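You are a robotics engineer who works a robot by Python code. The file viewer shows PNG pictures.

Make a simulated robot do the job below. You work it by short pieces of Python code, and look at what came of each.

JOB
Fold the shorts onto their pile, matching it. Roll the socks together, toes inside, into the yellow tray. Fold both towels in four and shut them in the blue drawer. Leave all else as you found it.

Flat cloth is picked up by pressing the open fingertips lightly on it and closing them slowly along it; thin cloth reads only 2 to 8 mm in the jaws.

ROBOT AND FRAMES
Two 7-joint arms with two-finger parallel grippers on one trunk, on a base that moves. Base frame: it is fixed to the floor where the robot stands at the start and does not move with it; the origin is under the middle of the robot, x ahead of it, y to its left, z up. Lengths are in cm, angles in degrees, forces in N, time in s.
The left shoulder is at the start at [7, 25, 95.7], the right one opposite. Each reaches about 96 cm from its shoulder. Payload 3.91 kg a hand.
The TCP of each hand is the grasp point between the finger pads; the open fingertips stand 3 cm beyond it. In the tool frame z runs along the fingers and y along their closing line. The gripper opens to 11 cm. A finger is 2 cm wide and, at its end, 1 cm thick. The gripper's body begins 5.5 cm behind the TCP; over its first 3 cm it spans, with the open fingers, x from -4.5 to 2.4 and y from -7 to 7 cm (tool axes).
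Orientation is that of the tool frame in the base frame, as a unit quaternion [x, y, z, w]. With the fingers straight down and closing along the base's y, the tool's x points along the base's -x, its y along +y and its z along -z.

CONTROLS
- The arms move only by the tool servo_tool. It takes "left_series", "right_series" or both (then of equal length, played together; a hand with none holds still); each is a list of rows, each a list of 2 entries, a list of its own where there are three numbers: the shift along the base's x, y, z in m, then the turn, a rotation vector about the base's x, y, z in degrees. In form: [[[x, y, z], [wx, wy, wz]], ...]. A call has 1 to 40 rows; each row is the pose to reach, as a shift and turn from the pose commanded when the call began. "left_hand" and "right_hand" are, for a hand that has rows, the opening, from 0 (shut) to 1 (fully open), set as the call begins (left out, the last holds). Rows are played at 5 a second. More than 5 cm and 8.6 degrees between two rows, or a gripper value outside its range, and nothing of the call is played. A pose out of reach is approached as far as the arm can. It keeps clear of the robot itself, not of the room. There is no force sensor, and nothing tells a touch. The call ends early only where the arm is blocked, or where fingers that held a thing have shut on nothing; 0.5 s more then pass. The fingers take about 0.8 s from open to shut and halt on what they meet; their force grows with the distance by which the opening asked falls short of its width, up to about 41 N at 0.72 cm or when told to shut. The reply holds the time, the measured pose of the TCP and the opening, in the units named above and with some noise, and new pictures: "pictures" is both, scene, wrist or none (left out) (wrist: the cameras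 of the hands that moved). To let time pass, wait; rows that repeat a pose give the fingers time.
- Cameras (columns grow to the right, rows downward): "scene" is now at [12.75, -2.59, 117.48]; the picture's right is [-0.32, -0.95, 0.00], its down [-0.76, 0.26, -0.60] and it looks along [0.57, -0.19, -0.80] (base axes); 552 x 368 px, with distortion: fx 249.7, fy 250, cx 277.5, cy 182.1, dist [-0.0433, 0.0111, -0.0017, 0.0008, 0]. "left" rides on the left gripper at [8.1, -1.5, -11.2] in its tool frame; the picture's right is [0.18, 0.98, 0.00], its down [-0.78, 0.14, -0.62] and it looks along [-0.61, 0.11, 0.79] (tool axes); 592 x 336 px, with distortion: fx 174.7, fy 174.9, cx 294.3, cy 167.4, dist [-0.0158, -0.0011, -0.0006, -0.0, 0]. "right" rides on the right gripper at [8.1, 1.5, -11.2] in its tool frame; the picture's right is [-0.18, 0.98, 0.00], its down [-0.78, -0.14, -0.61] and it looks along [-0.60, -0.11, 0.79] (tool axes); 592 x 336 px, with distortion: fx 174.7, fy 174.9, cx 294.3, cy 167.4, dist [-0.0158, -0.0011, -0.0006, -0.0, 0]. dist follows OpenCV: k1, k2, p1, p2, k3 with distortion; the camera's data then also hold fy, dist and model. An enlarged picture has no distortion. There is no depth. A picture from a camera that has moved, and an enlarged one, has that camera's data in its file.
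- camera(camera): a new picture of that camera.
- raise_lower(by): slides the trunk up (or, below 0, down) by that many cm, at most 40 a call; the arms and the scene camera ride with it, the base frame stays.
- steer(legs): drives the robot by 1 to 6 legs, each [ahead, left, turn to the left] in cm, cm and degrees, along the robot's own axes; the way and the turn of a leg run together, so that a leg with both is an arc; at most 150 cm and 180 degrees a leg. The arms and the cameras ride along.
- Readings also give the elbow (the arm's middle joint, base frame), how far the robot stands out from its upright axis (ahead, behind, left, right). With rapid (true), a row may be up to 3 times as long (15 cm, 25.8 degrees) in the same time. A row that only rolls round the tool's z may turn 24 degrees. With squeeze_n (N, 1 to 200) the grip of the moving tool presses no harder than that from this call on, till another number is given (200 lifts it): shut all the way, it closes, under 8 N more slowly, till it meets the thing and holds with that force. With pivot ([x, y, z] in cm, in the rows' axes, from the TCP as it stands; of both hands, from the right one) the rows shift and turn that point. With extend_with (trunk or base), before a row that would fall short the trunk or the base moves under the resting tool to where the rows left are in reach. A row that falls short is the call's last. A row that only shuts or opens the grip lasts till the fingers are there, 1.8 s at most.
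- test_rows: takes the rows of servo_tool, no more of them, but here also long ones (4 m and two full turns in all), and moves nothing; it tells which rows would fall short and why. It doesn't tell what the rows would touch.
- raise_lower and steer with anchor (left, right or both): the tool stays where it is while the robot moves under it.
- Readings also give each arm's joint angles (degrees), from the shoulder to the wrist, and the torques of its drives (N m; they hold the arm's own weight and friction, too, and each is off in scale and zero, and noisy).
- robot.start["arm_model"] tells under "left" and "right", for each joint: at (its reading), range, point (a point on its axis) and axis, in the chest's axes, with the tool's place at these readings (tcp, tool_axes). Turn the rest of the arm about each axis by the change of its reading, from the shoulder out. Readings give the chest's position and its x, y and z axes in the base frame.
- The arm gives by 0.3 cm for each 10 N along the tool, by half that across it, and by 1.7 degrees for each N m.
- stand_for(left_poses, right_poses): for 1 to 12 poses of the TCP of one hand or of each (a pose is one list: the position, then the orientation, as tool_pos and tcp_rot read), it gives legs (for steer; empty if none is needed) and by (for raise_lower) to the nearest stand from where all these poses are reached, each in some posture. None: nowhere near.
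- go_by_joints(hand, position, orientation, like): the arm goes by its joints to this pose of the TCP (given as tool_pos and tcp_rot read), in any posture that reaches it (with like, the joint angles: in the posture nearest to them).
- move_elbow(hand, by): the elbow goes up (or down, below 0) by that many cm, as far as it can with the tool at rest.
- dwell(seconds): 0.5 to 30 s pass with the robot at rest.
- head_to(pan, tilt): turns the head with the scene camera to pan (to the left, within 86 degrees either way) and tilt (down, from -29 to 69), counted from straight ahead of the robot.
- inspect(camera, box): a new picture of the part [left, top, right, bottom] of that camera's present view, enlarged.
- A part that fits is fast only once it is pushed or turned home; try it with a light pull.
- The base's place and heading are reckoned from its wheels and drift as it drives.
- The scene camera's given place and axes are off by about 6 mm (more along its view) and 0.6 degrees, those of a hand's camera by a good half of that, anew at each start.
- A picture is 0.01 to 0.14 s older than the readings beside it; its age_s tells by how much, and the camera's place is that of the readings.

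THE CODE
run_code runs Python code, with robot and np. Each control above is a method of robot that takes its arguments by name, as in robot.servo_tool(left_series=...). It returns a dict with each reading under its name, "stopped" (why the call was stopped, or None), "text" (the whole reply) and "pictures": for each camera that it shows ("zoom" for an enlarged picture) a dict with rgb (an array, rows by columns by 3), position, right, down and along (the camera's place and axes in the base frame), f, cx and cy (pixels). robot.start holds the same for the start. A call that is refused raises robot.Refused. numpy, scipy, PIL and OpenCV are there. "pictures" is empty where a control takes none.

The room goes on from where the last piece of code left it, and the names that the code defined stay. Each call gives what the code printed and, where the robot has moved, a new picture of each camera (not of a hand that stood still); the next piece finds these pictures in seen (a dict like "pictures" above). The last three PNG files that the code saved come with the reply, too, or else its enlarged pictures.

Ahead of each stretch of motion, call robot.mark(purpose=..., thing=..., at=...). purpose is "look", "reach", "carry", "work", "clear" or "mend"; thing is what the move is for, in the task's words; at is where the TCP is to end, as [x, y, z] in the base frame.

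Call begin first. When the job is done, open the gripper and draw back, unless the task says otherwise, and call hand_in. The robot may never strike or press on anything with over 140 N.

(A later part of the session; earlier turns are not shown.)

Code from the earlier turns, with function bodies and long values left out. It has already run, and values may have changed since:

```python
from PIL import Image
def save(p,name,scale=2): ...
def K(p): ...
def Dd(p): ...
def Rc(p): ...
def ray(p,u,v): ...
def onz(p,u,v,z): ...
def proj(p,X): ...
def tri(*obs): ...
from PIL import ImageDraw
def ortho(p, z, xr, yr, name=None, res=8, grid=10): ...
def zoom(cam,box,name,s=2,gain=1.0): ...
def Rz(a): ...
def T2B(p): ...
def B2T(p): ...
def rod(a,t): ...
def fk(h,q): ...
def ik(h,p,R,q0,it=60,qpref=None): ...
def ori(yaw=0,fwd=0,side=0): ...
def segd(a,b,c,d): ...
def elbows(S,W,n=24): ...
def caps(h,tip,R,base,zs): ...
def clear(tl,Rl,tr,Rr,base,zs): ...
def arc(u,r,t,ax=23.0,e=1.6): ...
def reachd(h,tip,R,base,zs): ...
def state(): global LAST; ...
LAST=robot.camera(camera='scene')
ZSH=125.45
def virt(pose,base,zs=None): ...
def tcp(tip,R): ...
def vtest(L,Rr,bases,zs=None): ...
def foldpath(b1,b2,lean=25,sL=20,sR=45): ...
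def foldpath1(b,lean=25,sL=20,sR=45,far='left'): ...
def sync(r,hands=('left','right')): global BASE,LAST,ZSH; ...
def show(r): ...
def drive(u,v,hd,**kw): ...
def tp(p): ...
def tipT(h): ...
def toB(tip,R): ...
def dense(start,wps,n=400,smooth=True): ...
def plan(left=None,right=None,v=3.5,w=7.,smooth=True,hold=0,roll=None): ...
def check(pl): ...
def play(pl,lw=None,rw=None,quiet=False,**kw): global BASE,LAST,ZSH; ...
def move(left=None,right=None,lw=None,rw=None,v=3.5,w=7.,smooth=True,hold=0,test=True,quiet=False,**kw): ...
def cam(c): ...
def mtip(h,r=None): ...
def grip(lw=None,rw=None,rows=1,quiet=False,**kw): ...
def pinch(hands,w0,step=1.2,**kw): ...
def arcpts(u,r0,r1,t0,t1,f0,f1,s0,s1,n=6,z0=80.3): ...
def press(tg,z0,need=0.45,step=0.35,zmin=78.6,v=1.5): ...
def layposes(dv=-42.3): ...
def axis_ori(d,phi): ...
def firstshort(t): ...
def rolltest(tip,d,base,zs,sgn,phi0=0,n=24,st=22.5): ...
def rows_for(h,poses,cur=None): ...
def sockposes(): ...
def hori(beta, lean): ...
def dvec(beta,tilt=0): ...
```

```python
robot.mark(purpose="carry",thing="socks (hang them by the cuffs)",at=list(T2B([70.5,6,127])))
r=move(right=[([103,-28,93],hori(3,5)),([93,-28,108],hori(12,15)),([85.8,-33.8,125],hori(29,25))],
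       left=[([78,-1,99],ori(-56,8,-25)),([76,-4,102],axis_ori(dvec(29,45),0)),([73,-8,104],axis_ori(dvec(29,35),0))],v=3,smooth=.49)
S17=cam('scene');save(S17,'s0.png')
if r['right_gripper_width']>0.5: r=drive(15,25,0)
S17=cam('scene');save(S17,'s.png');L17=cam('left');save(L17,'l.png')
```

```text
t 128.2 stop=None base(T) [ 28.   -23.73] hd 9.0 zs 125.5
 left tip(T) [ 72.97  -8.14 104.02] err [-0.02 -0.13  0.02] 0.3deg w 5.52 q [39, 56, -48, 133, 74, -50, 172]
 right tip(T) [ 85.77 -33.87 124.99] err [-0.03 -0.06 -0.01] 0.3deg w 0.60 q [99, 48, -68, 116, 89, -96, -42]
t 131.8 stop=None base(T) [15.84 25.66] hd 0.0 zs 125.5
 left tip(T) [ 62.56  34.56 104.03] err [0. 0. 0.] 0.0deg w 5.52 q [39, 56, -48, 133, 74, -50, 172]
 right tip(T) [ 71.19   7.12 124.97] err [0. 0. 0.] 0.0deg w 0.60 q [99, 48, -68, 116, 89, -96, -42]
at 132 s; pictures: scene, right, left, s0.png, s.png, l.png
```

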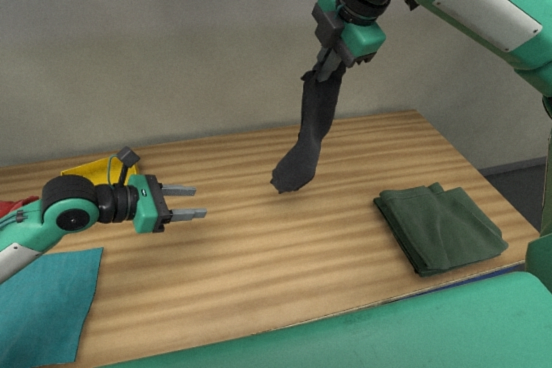

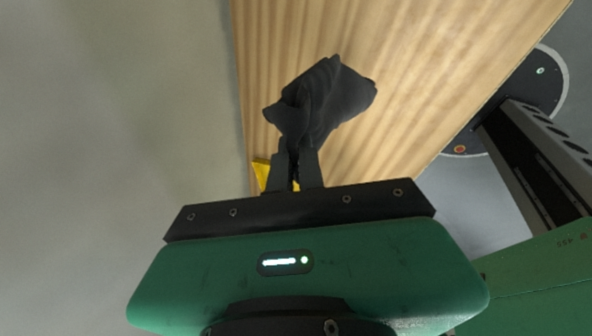

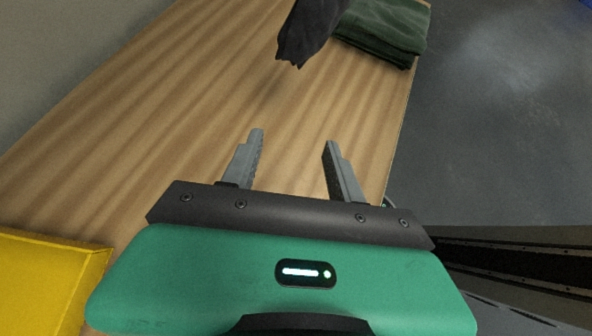

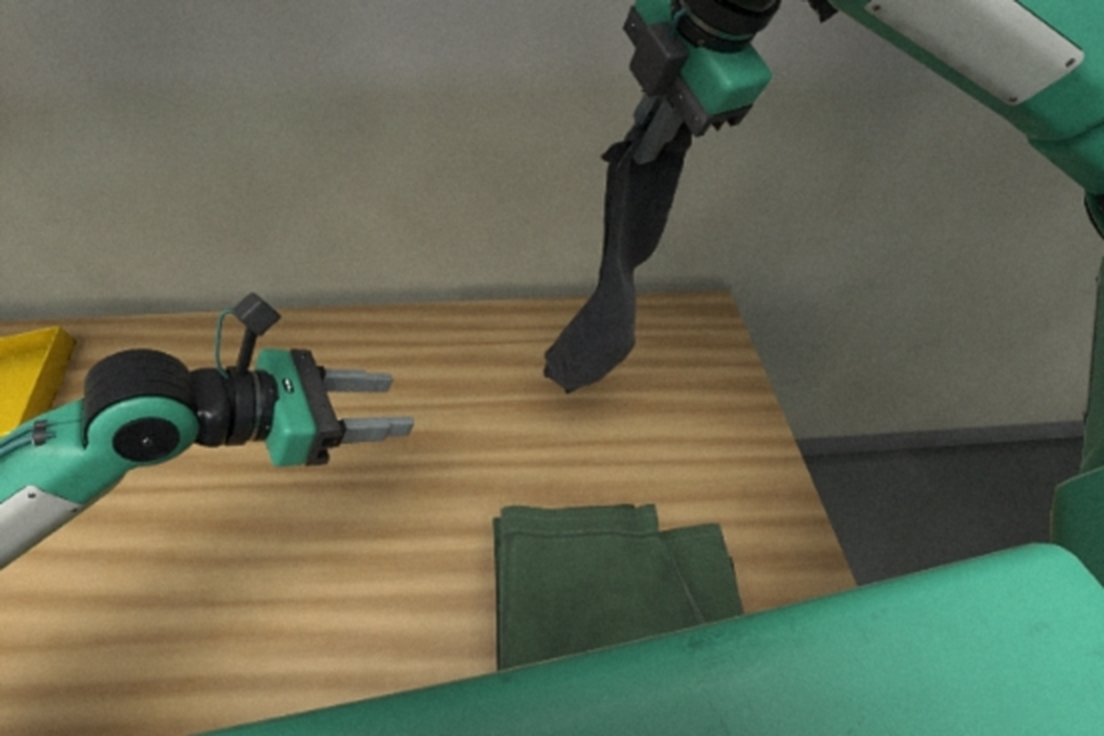

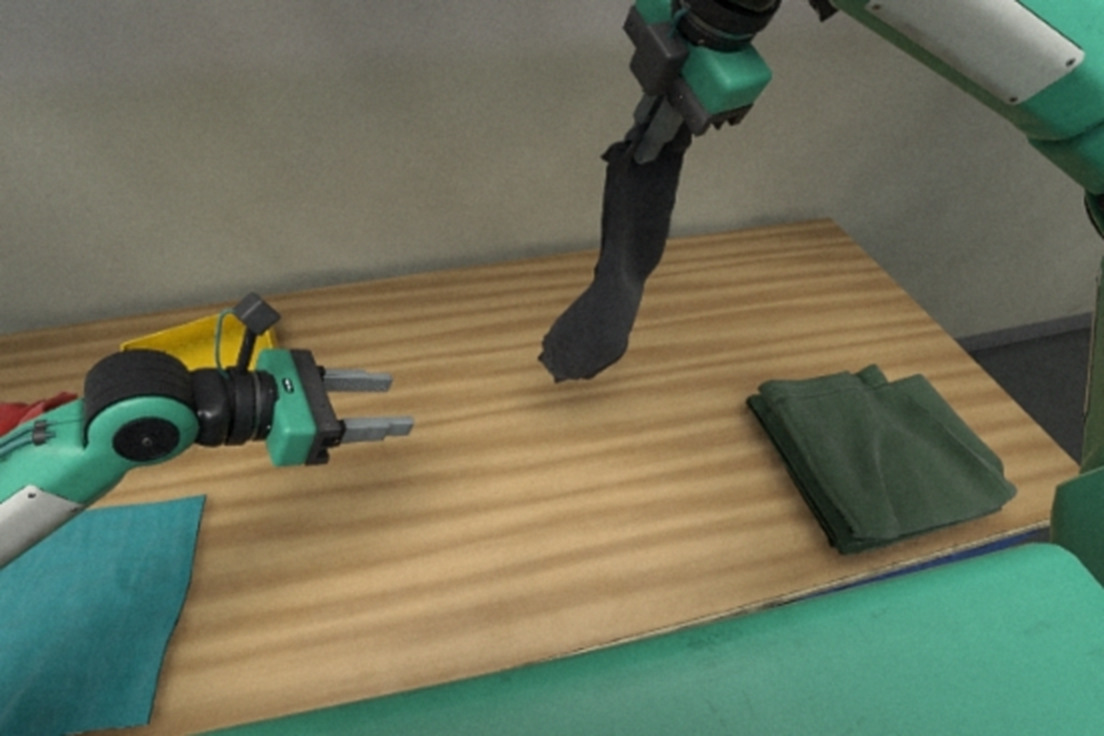

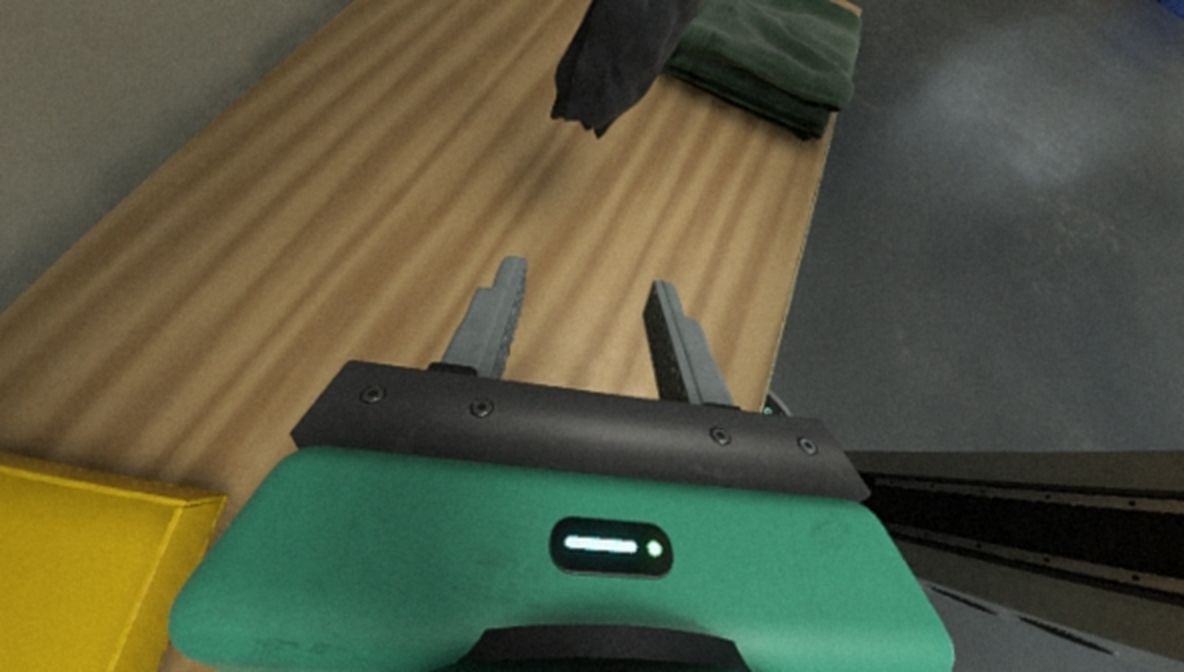

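```python
print('elbow',B2T(LAST['left_elbow']),B2T(LAST['right_elbow']))
ZS=tp(zoom('scene',[225,60,405,205],'s.png',2.2,1.9));ZL=tp(zoom('left',[230,0,400,100],'l.png',1.8,1.9));ZR=tp(zoom('right',[230,35,420,160],'r.png',1.8,1.9))
print(ZS['rgb'].shape,ZL['rgb'].shape,ZR['rgb'].shape)
```

```text
elbow [ 38.67  83.08 107.81] [ 50.   -27.76 130.52]
(372, 552, 3) (335, 592, 3) (335, 592, 3)
at 135 s; pictures: s.png, l.png, r.png
```

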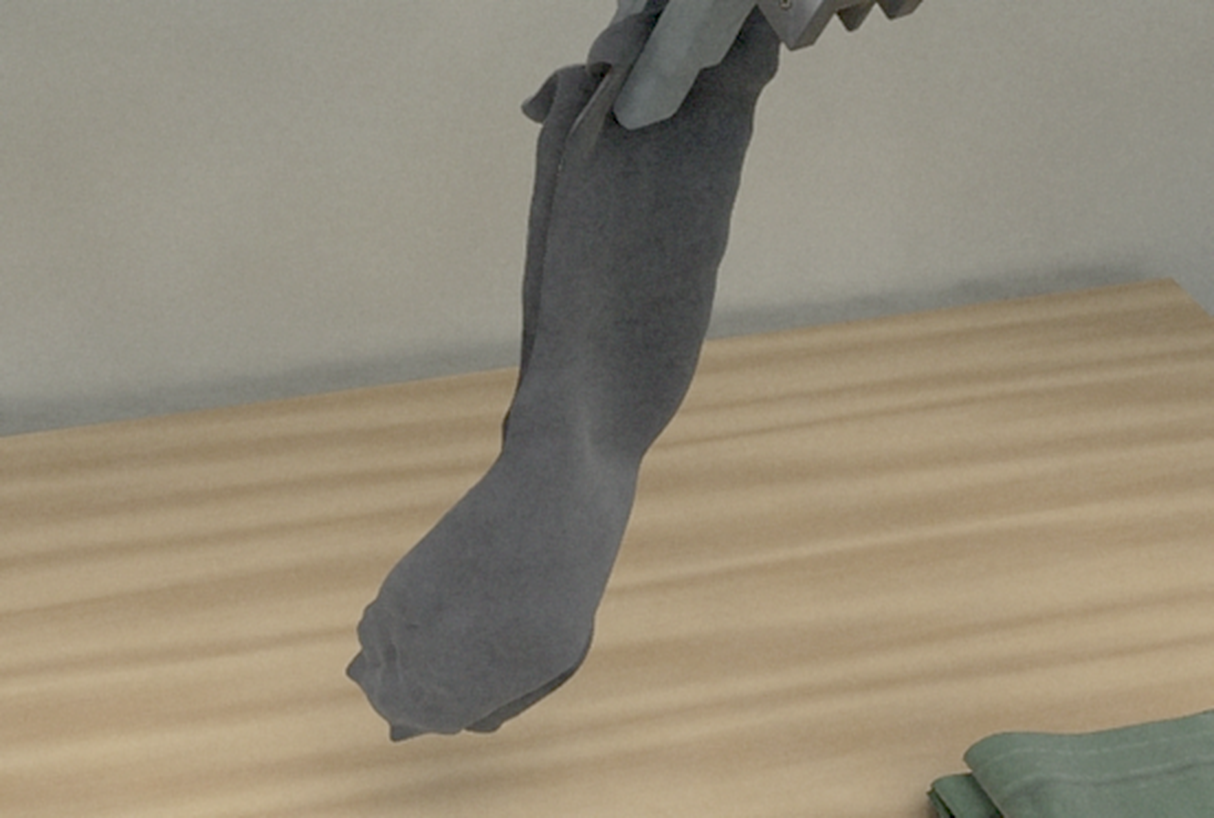

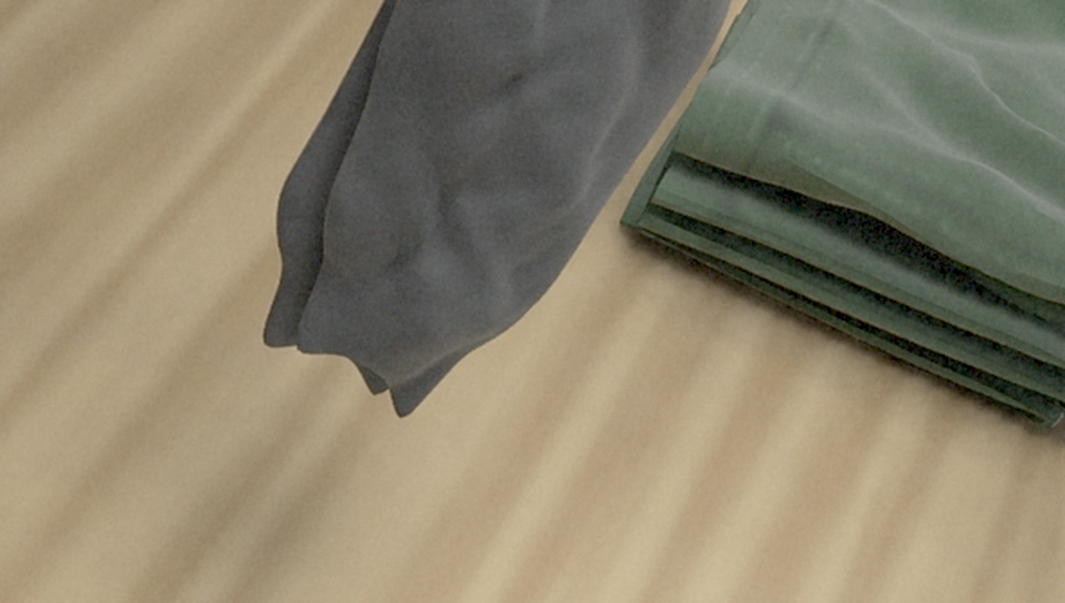

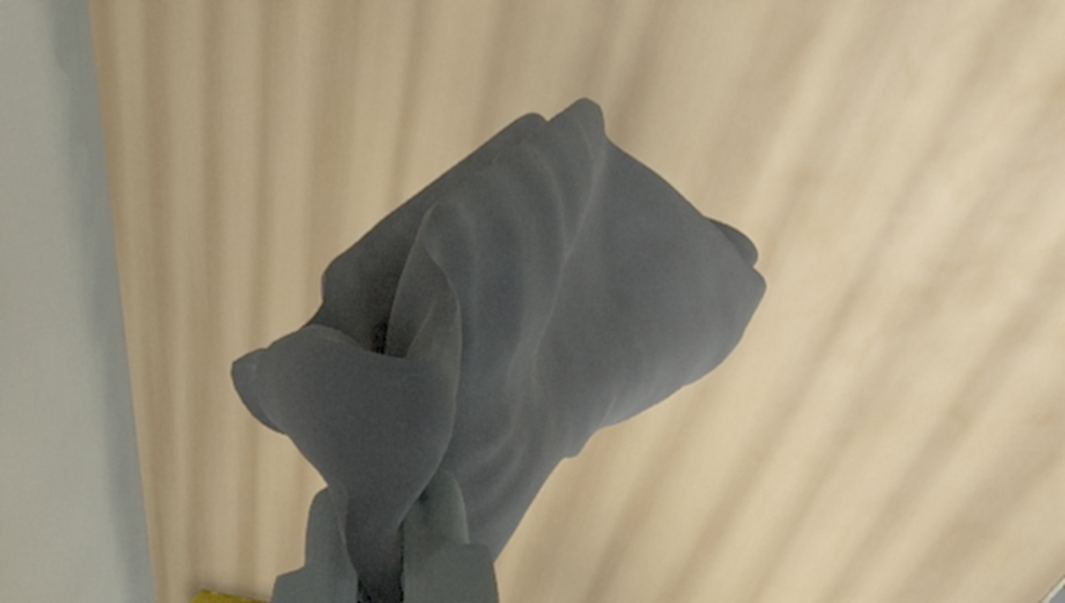

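```python
def T2(a,b): return tri((ZS,a[0]/2.2,a[1]/2.2),(ZL,b[0]/1.8,b[1]/1.8))
print('A inner tip',T2((347,670),(265,345)));print('A outer tip',T2((396,741),(402,416)))
print('inner shoulder',T2((360,625),(278,205)),T2((360,625),(328,210)));print('outer shoulder',T2((490,731),(520,320)),T2((465,730),(520,320)))
print('R view outer bulge',tri((ZS,590/2.2,640/2.2),(ZR,762/1.8,290/1.8)),'heel',tri((ZS,640/2.2,460/2.2),(ZR,585/1.8,100/1.8)),tri((ZS,690/2.2,390/2.2),(ZR,585/1.8,100/1.8)))
def epi(p,u,v,q,name,s,zs=np.arange(84,126,2)):
    im=Image.open(name).convert('RGB');d=ImageDraw.Draw(im)
    for (uu,vv) in zip(u,v):
        for z in zs:
            x=proj(q,onz(p,uu,vv,z))[0]*s; d.ellipse([x[0]-2,x[1]-2,x[0]+2,x[1]+2],fill=(255,0,0)); d.text((x[0]+3,x[1]),str(z),fill=(255,255,0))
    im.save('e_'+name)
epi(ZL,np.array([265,402,540,700])/1.8,np.array([345,416,300,60])/1.8,ZS,'s.png',2.2,np.arange(86,112,2))
epi(ZL,np.array([265,402,540,700])/1.8,np.array([345,416,300,60])/1.8,ZR,'r.png',1.8,np.arange(86,112,2))
```

```text
A inner tip (array([74.32, 17.02, 94.32]), [0.1, 0.1])
A outer tip (array([70.27, 15.37, 92.84]), [0.09, 0.09])
inner shoulder (array([74.23, 16.3 , 97.92]), [0.29, 0.29]) (array([72.84, 16.57, 98.95]), [0.05, 0.05])
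outer shoulder (array([68.38, 11.17, 94.55]), [0.3, 0.3]) (array([68.03, 12.53, 95.56]), [0.22, 0.22])
R view outer bulge (array([ 65.49,   8.05, 104.02]), [0.0, 0.0]) heel (array([ 73.13,   3.53, 106.56]), [0.13, 0.13]) (array([ 72.13,   2.47, 111.12]), [0.03, 0.03])
at 135 s; pictures: e_s.png, e_r.png
```

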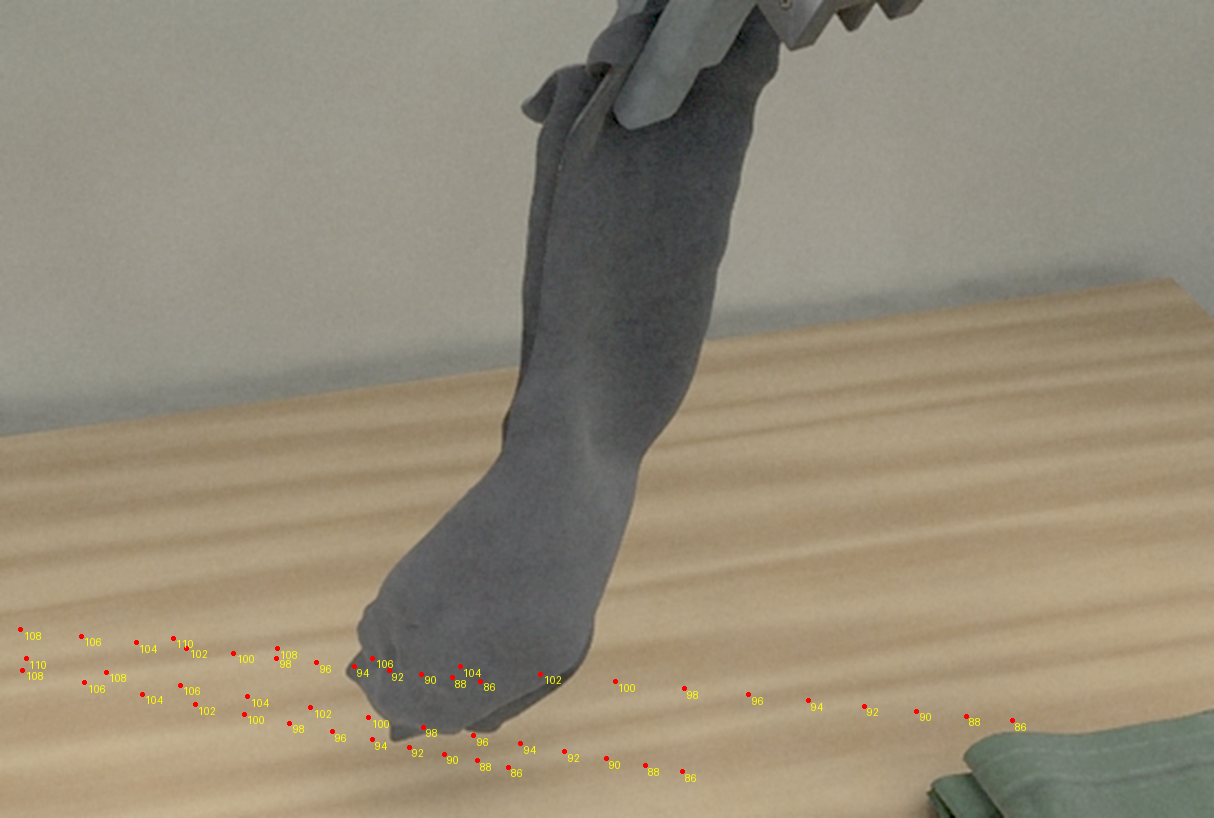

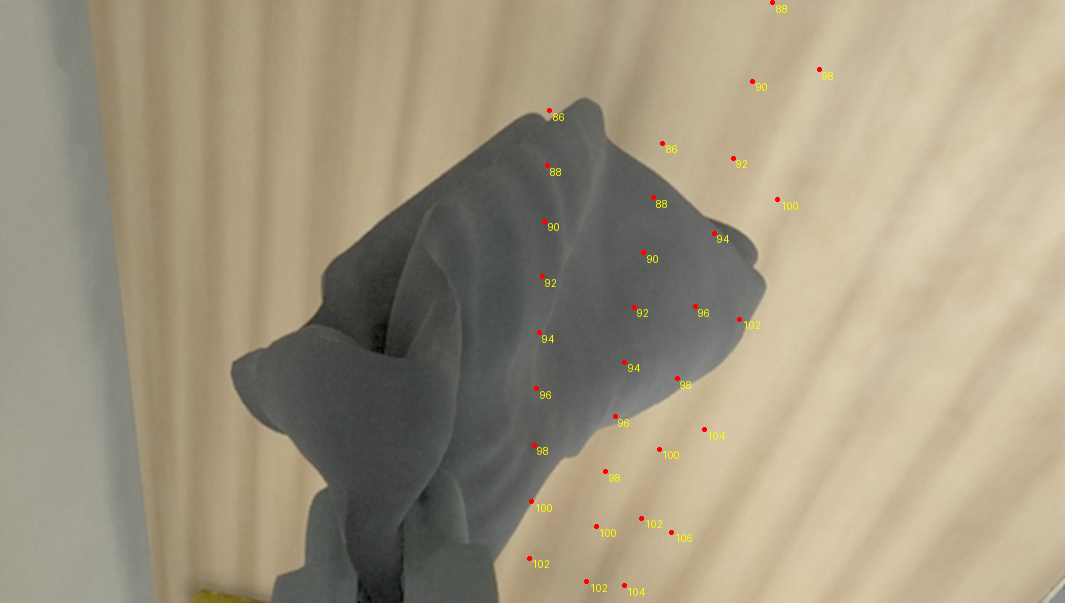

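```python
robot.mark(purpose="reach",thing="socks (toes)",at=list(T2B([68,15,96])))
r=move(right=[([73,11,126.5],hori(75,25))],left=[([66.5,27,101.5],axis_ori(dvec(8,25),0))],lw=7,v=2.5,w=5)
r=robot.dwell(seconds=1.5)
ZS=tp(zoom('scene',[180,60,360,205],'s.png',2.2,1.9));ZL=tp(zoom('left',[180,0,420,170],'l.png',1.8,1.9));print(B2T(r['left_elbow']))
```

```text
t 137.4 stop=None base(T) [15.84 25.67] hd 0.0 zs 125.5
 left tip(T) [ 66.45  27.07 101.51] err [-0.05  0.07  0.01] 0.1deg w 7.04 q [39, 42, -51, 118, 88, -46, 148]
 right tip(T) [ 72.93  11.18 126.59] err [-0.08  0.18  0.09] 0.2deg w 0.60 q [94, 43, -62, 102, 105, -95, -102]
[ 42.93  76.62 102.4 ]
at 139 s; pictures: scene, right, left, s.png, l.png
```

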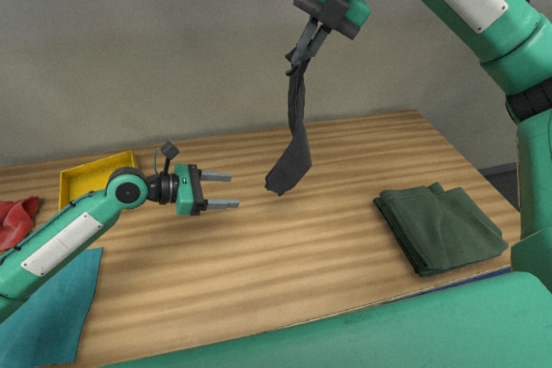

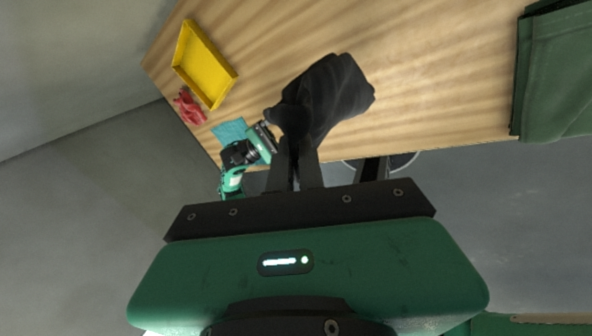

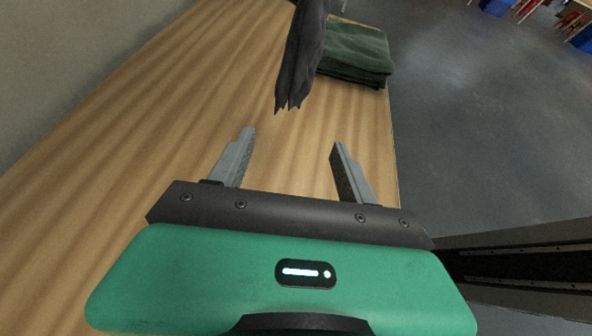

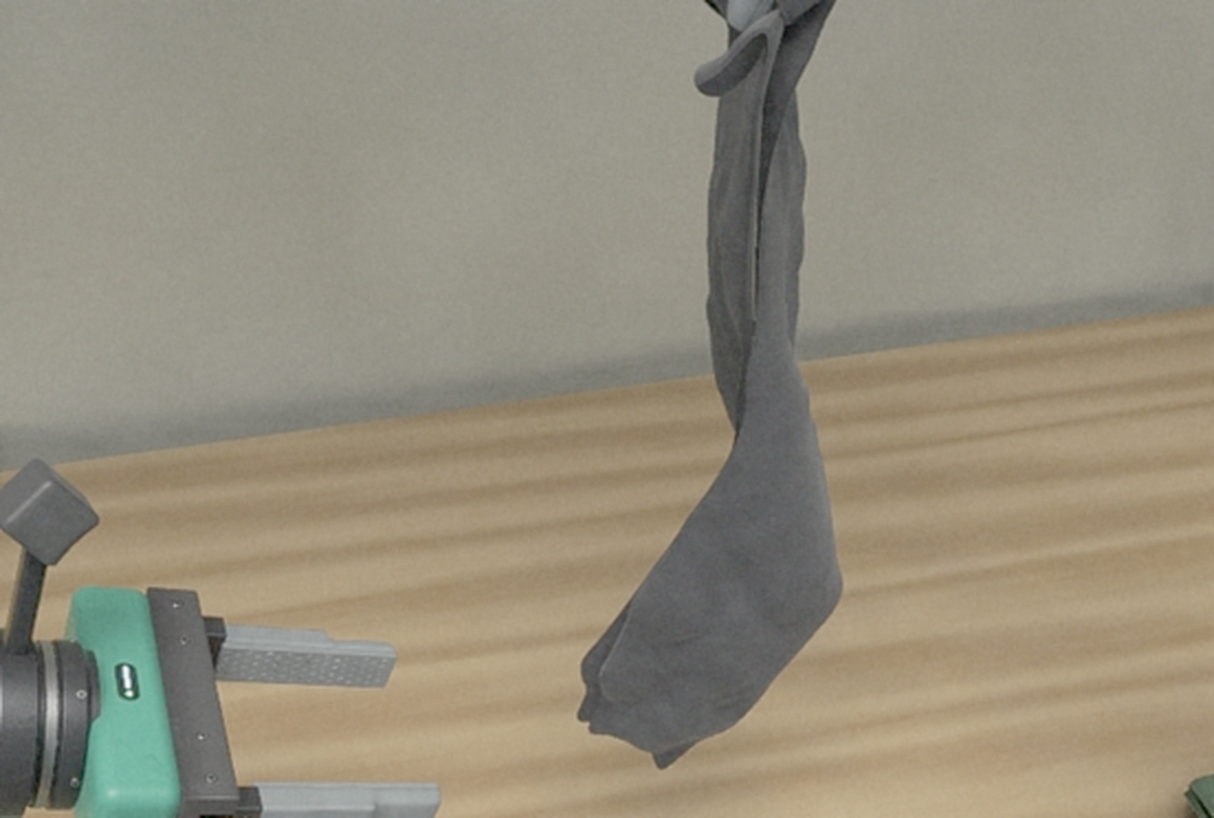

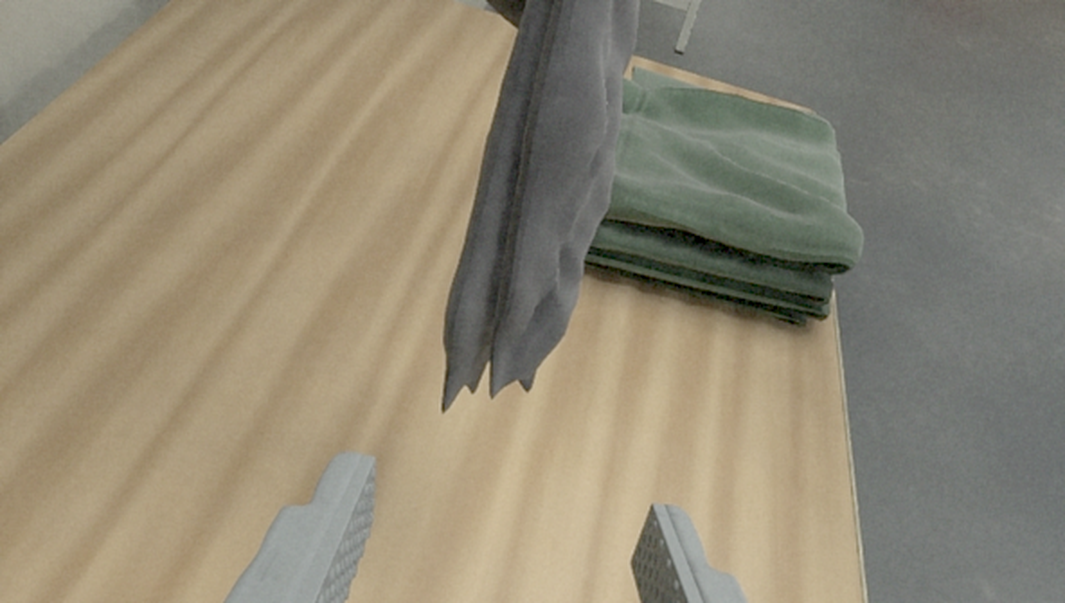

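```python
print('A inner tip',T2((579,719),(444,411)));print('B inner tip',T2((591,730),(492,398)));print('A outer tip',T2((662,769),(529,391)));print('B outer tip',T2((655,752),(472,392)))
# outline in the plane of the foot
def onplane(p,u,v,P,n):
    o,d=ray(p,u,v); return o+d*((P-o)@n)/(d@n)
P=np.array(T2((591,730),(492,398))[0]); n=Rz(2).apply([1,0,0])
for nm,uv in dict(inner_sh=(583,665),inner_mid=(670,545),inner_top=(737,450),outer_sh=(740,722),outer_top=(842,592),outer_tip=(662,769)).items(): print(nm,onplane(ZS,uv[0]/2.2,uv[1]/2.2,P,n))
tp_,Rl=tipT('left'); print('left finger ends seen',proj(ZS,[tp_+Rl.apply([x,y,0]) for x in (1,-1) for y in (-3.5,3.5)])*2.2)
```

```text
A inner tip (array([70.24, 18.98, 95.61]), [0.09, 0.09])
B inner tip (array([68.43, 18.72, 96.86]), [0.15, 0.15])
A outer tip (array([67.1 , 15.62, 94.77]), [0.12, 0.12])
B outer tip (array([69.59, 15.33, 93.17]), [0.12, 0.12])
inner_sh [ 68.43  18.86 101.71]
inner_mid [ 68.56  15.02 108.07]
inner_top [ 68.65  12.43 112.51]
outer_sh [68.68 11.42 95.45]
outer_top [ 68.83   7.16 103.34]
outer_tip [68.55 15.25 92.93]
left finger ends seen [[388.29 656.89]
 [428.39 780.59]
 [375.36 688.96]
 [413.67 812.41]]
at 139 s; pictures: none, as the robot has not moved
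```

```python
Rg=axis_ori(dvec(4,30),0)
r=move(left=[([68.2,21.5,100.8],Rg),([68.9,13.9,96.6],Rg)],v=2.5)
print(B2T(r['left_elbow']))
ZL=tp(zoom('left',[180,30,420,200],'l0.png',1.8,1.9))
robot.mark(purpose="work",thing="socks (clamp the toes)",at=list(T2B([68.8,16.5,98])))
r=grip(lw=0,squeeze_n=30)
ZS=tp(zoom('scene',[200,60,380,220],'s.png',2.2,1.9));ZL=tp(zoom('left',[180,30,420,200],'l.png',1.8,1.9))
```

```text
t 141.2 stop=None base(T) [15.84 25.67] hd 0.0 zs 125.5
 left tip(T) [68.93 14.05 96.65] err [0.02 0.14 0.05] 0.1deg w 7.04 q [46, 23, -61, 103, 76, -49, 152]
 right tip(T) [ 72.95  11.1  126.54] err [-0.06  0.1   0.04] 0.2deg w 0.60 q [94, 43, -62, 102, 105, -95, -102]
[50.05 64.95 99.9 ]
t 144.2 stop=None base(T) [15.84 25.67] hd 0.0 zs 125.5
 left tip(T) [68.88 14.01 96.62] err [-0.01  0.11  0.02] 0.2deg w 0.40 q [45, 23, -61, 103, 76, -49, 152]
 right tip(T) [ 72.95  11.1  126.54] err [-0.06  0.1   0.04] 0.2deg w 0.60 q [94, 43, -62, 102, 105, -95, -102]
at 144 s; pictures: scene, left, l0.png, s.png, l.png
```

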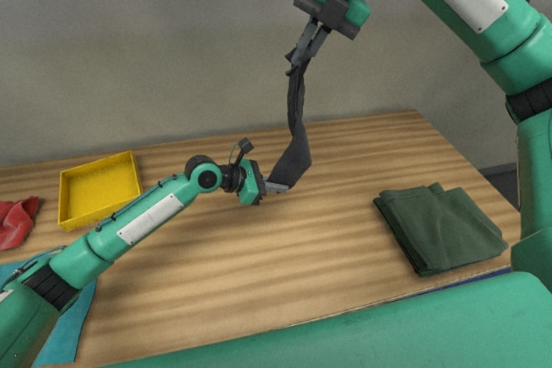

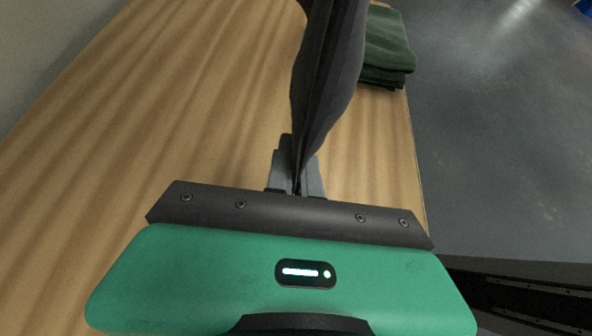

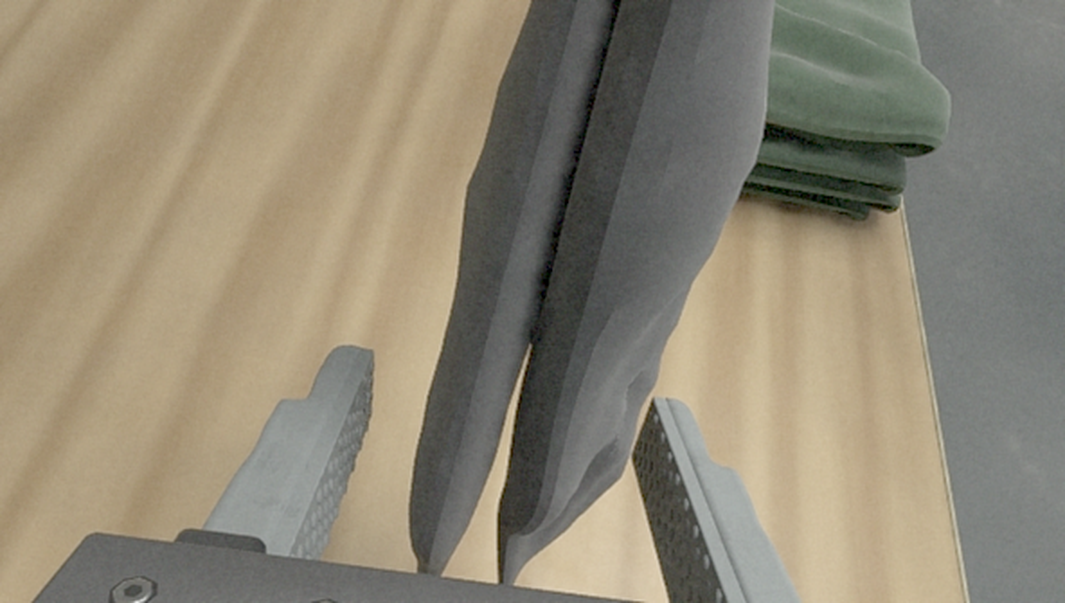

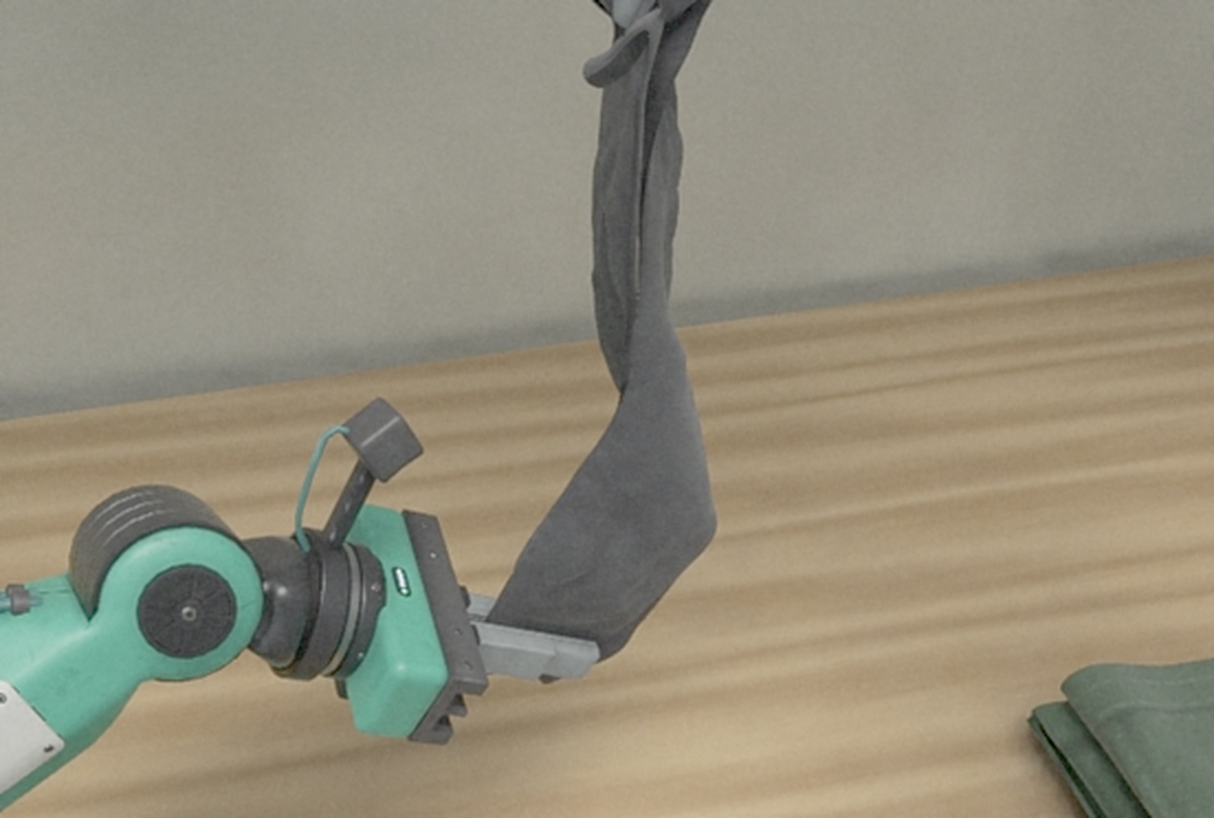

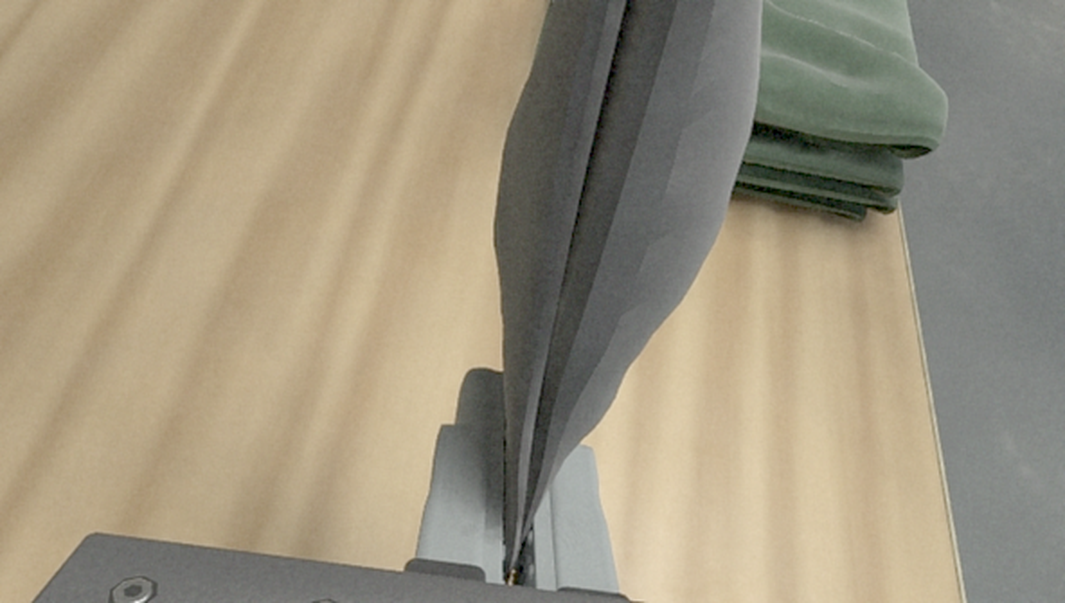

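```python
def wcfg(c):
    tip=np.array(c[:3]);beta,tilt,phi,om,D,a,hb,hl=c[3:]
    d=dvec(beta,tilt);n=Rz(beta).apply([1,0,0]);up=axis_ori(d,0).apply([1,0,0])
    return (tip,axis_ori(d,phi)),(tip+a*d+D*(np.cos(np.radians(om))*up+np.sin(np.radians(om))*n),hori(hb,hl))
def Dtaut(th): return 27.9 if th<90 else (27.7-3.05*(th-90)/90 if th<450 else 15.5-3.75*(th-450)/90)
def wind(c0,c1,n,test=True,**kw):
    c0=np.array(c0,float);c1=np.array(c1,float);L=[];Rr=[]
    for s in np.linspace(0,1,n+1)[1:]:
        l,r_=wcfg(c0+(c1-c0)*s);L.append(toB(*l));Rr.append(toB(*r_))
    pl={'left':L,'right':Rr}
    if test:
        t=check(pl)
        if 'short' in t: raise RuntimeError(t)
    r=play(pl,**kw); print('elbow',B2T(r['left_elbow'])); return r
c0=[68.9,13.9,96.6,4,30,0,8,27.8,-12.2,75,25]
print(wcfg(c0)[1][0],tipT('right')[0])
c1=[70.5,11,101,20,0,45,45,27.2,-2.5,20,8]
robot.mark(purpose="work",thing="socks (roll them up from the toes)",at=list(T2B([69.5,13.8,101])))
r=wind(c0,c1,13)
ZS=tp(zoom('scene',[220,50,400,220],'s.png',2.2,1.9));ZL=tp(zoom('left',[150,0,450,200],'l.png',1.8,1.9));ZR=tp(zoom('right',[200,0,560,220],'r.png',1.8,1.9))
```

```text
[ 72.98  10.98 126.54] [ 73.   11.  126.5]
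t 147.3 stop=None base(T) [15.84 25.67] hd 0.0 zs 125.5
 left tip(T) [ 70.49  11.32 101.01] err [-0.01  0.32  0.02] 0.2deg w 0.40 q [35, 22, -61, 104, 70, -14, 107]
 right tip(T) [ 87.67  20.13 120.25] err [-0.06  0.23  0.02] 0.5deg w 0.60 q [99, 16, -78, 67, 87, -100, -58]
elbow [45.11 64.12 95.09]
at 148 s; pictures: scene, right, left, s.png, l.png, r.png
```

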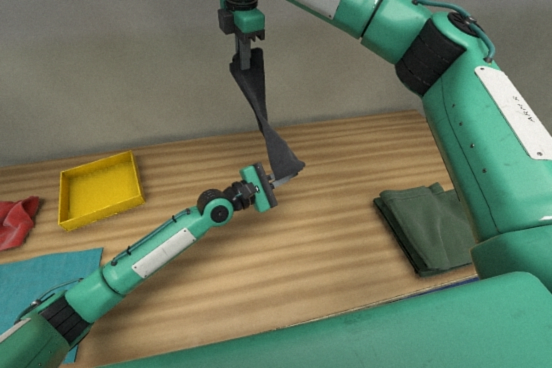

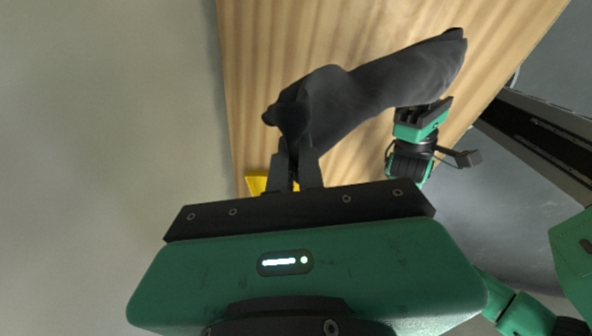

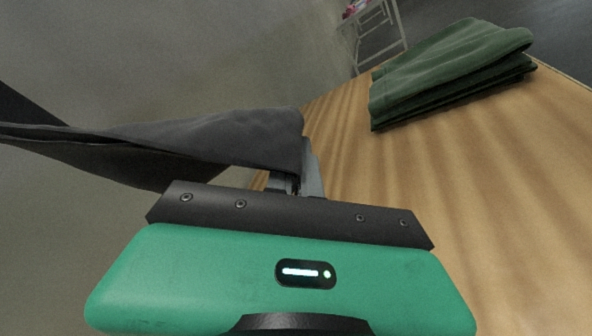

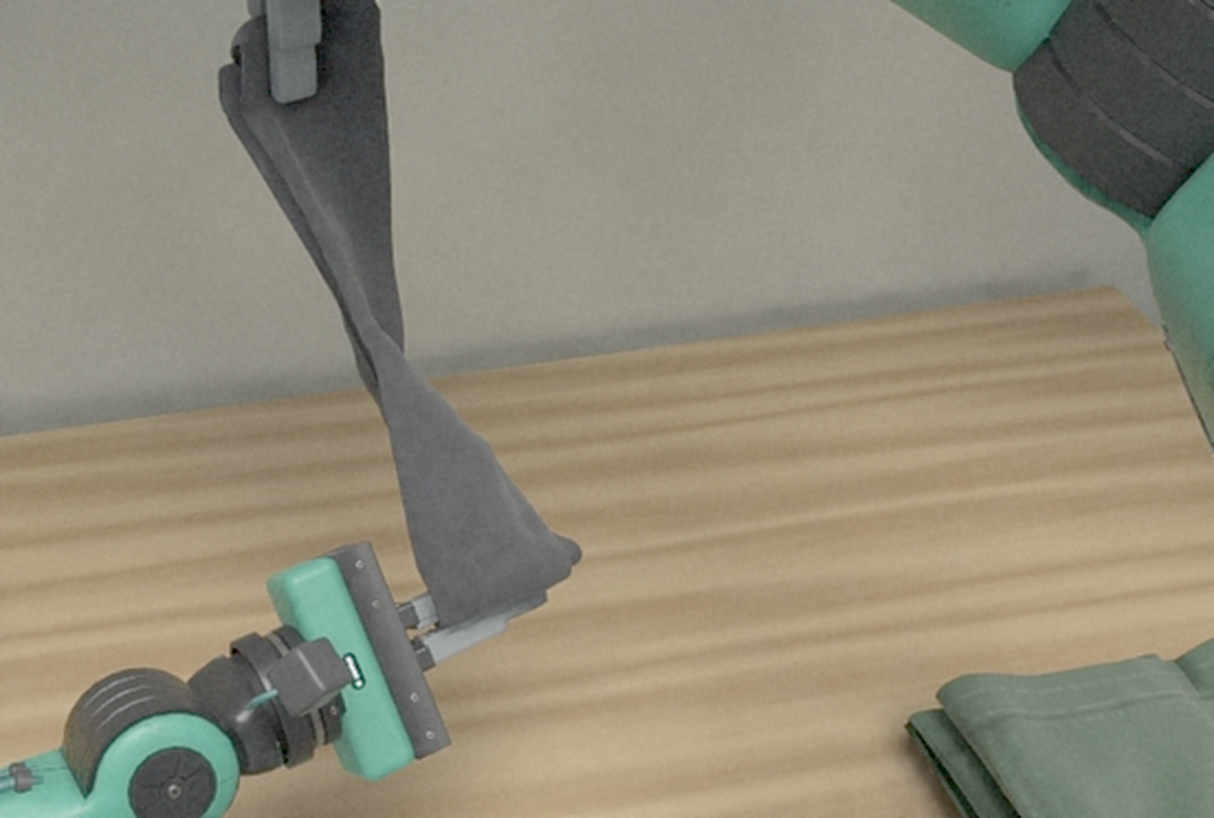

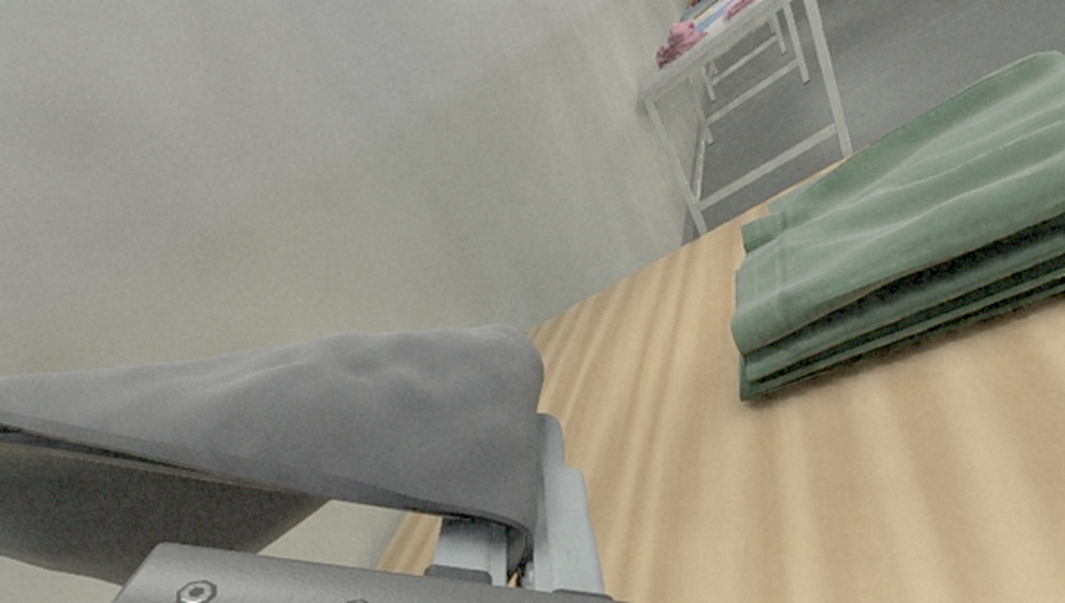

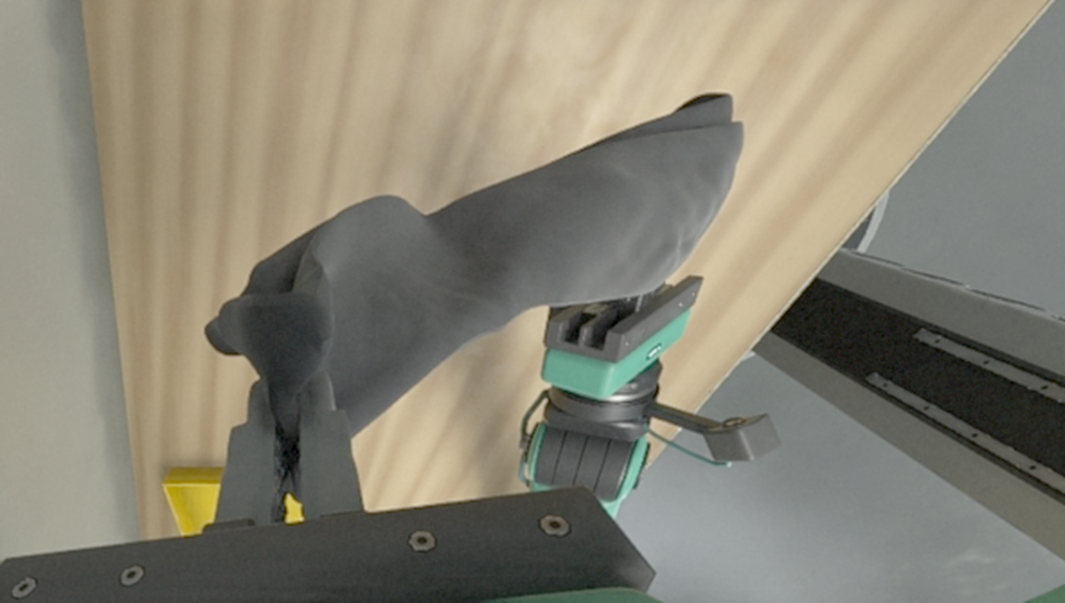

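```python
c2=[70.5,11,101,20,0,180,45,Dtaut(225)-0.3,-2.5,20,8]
r=wind(c1,c2,9)
ZS=tp(zoom('scene',[220,70,380,220],'s.png',2.2,1.9));ZL=tp(zoom('left',[150,20,450,220],'l.png',1.8,1.9));ZR=tp(zoom('right',[200,0,560,220],'r.png',1.8,1.9))
```

```text
t 151.2 stop=None base(T) [15.84 25.67] hd 0.0 zs 125.4
 left tip(T) [ 70.48  11.13 100.97] err [-0.01  0.13 -0.03] 0.5deg w 0.40 q [47, 26, -76, 104, 13, -3, 38]
 right tip(T) [ 84.76  19.02 117.2 ] err [-0.05  0.16  0.06] 0.2deg w 0.60 q [96, 20, -79, 77, 88, -98, -54]
elbow [ 49.92  66.66 100.7 ]
at 151 s; pictures: scene, right, left, s.png, l.png, r.png
```

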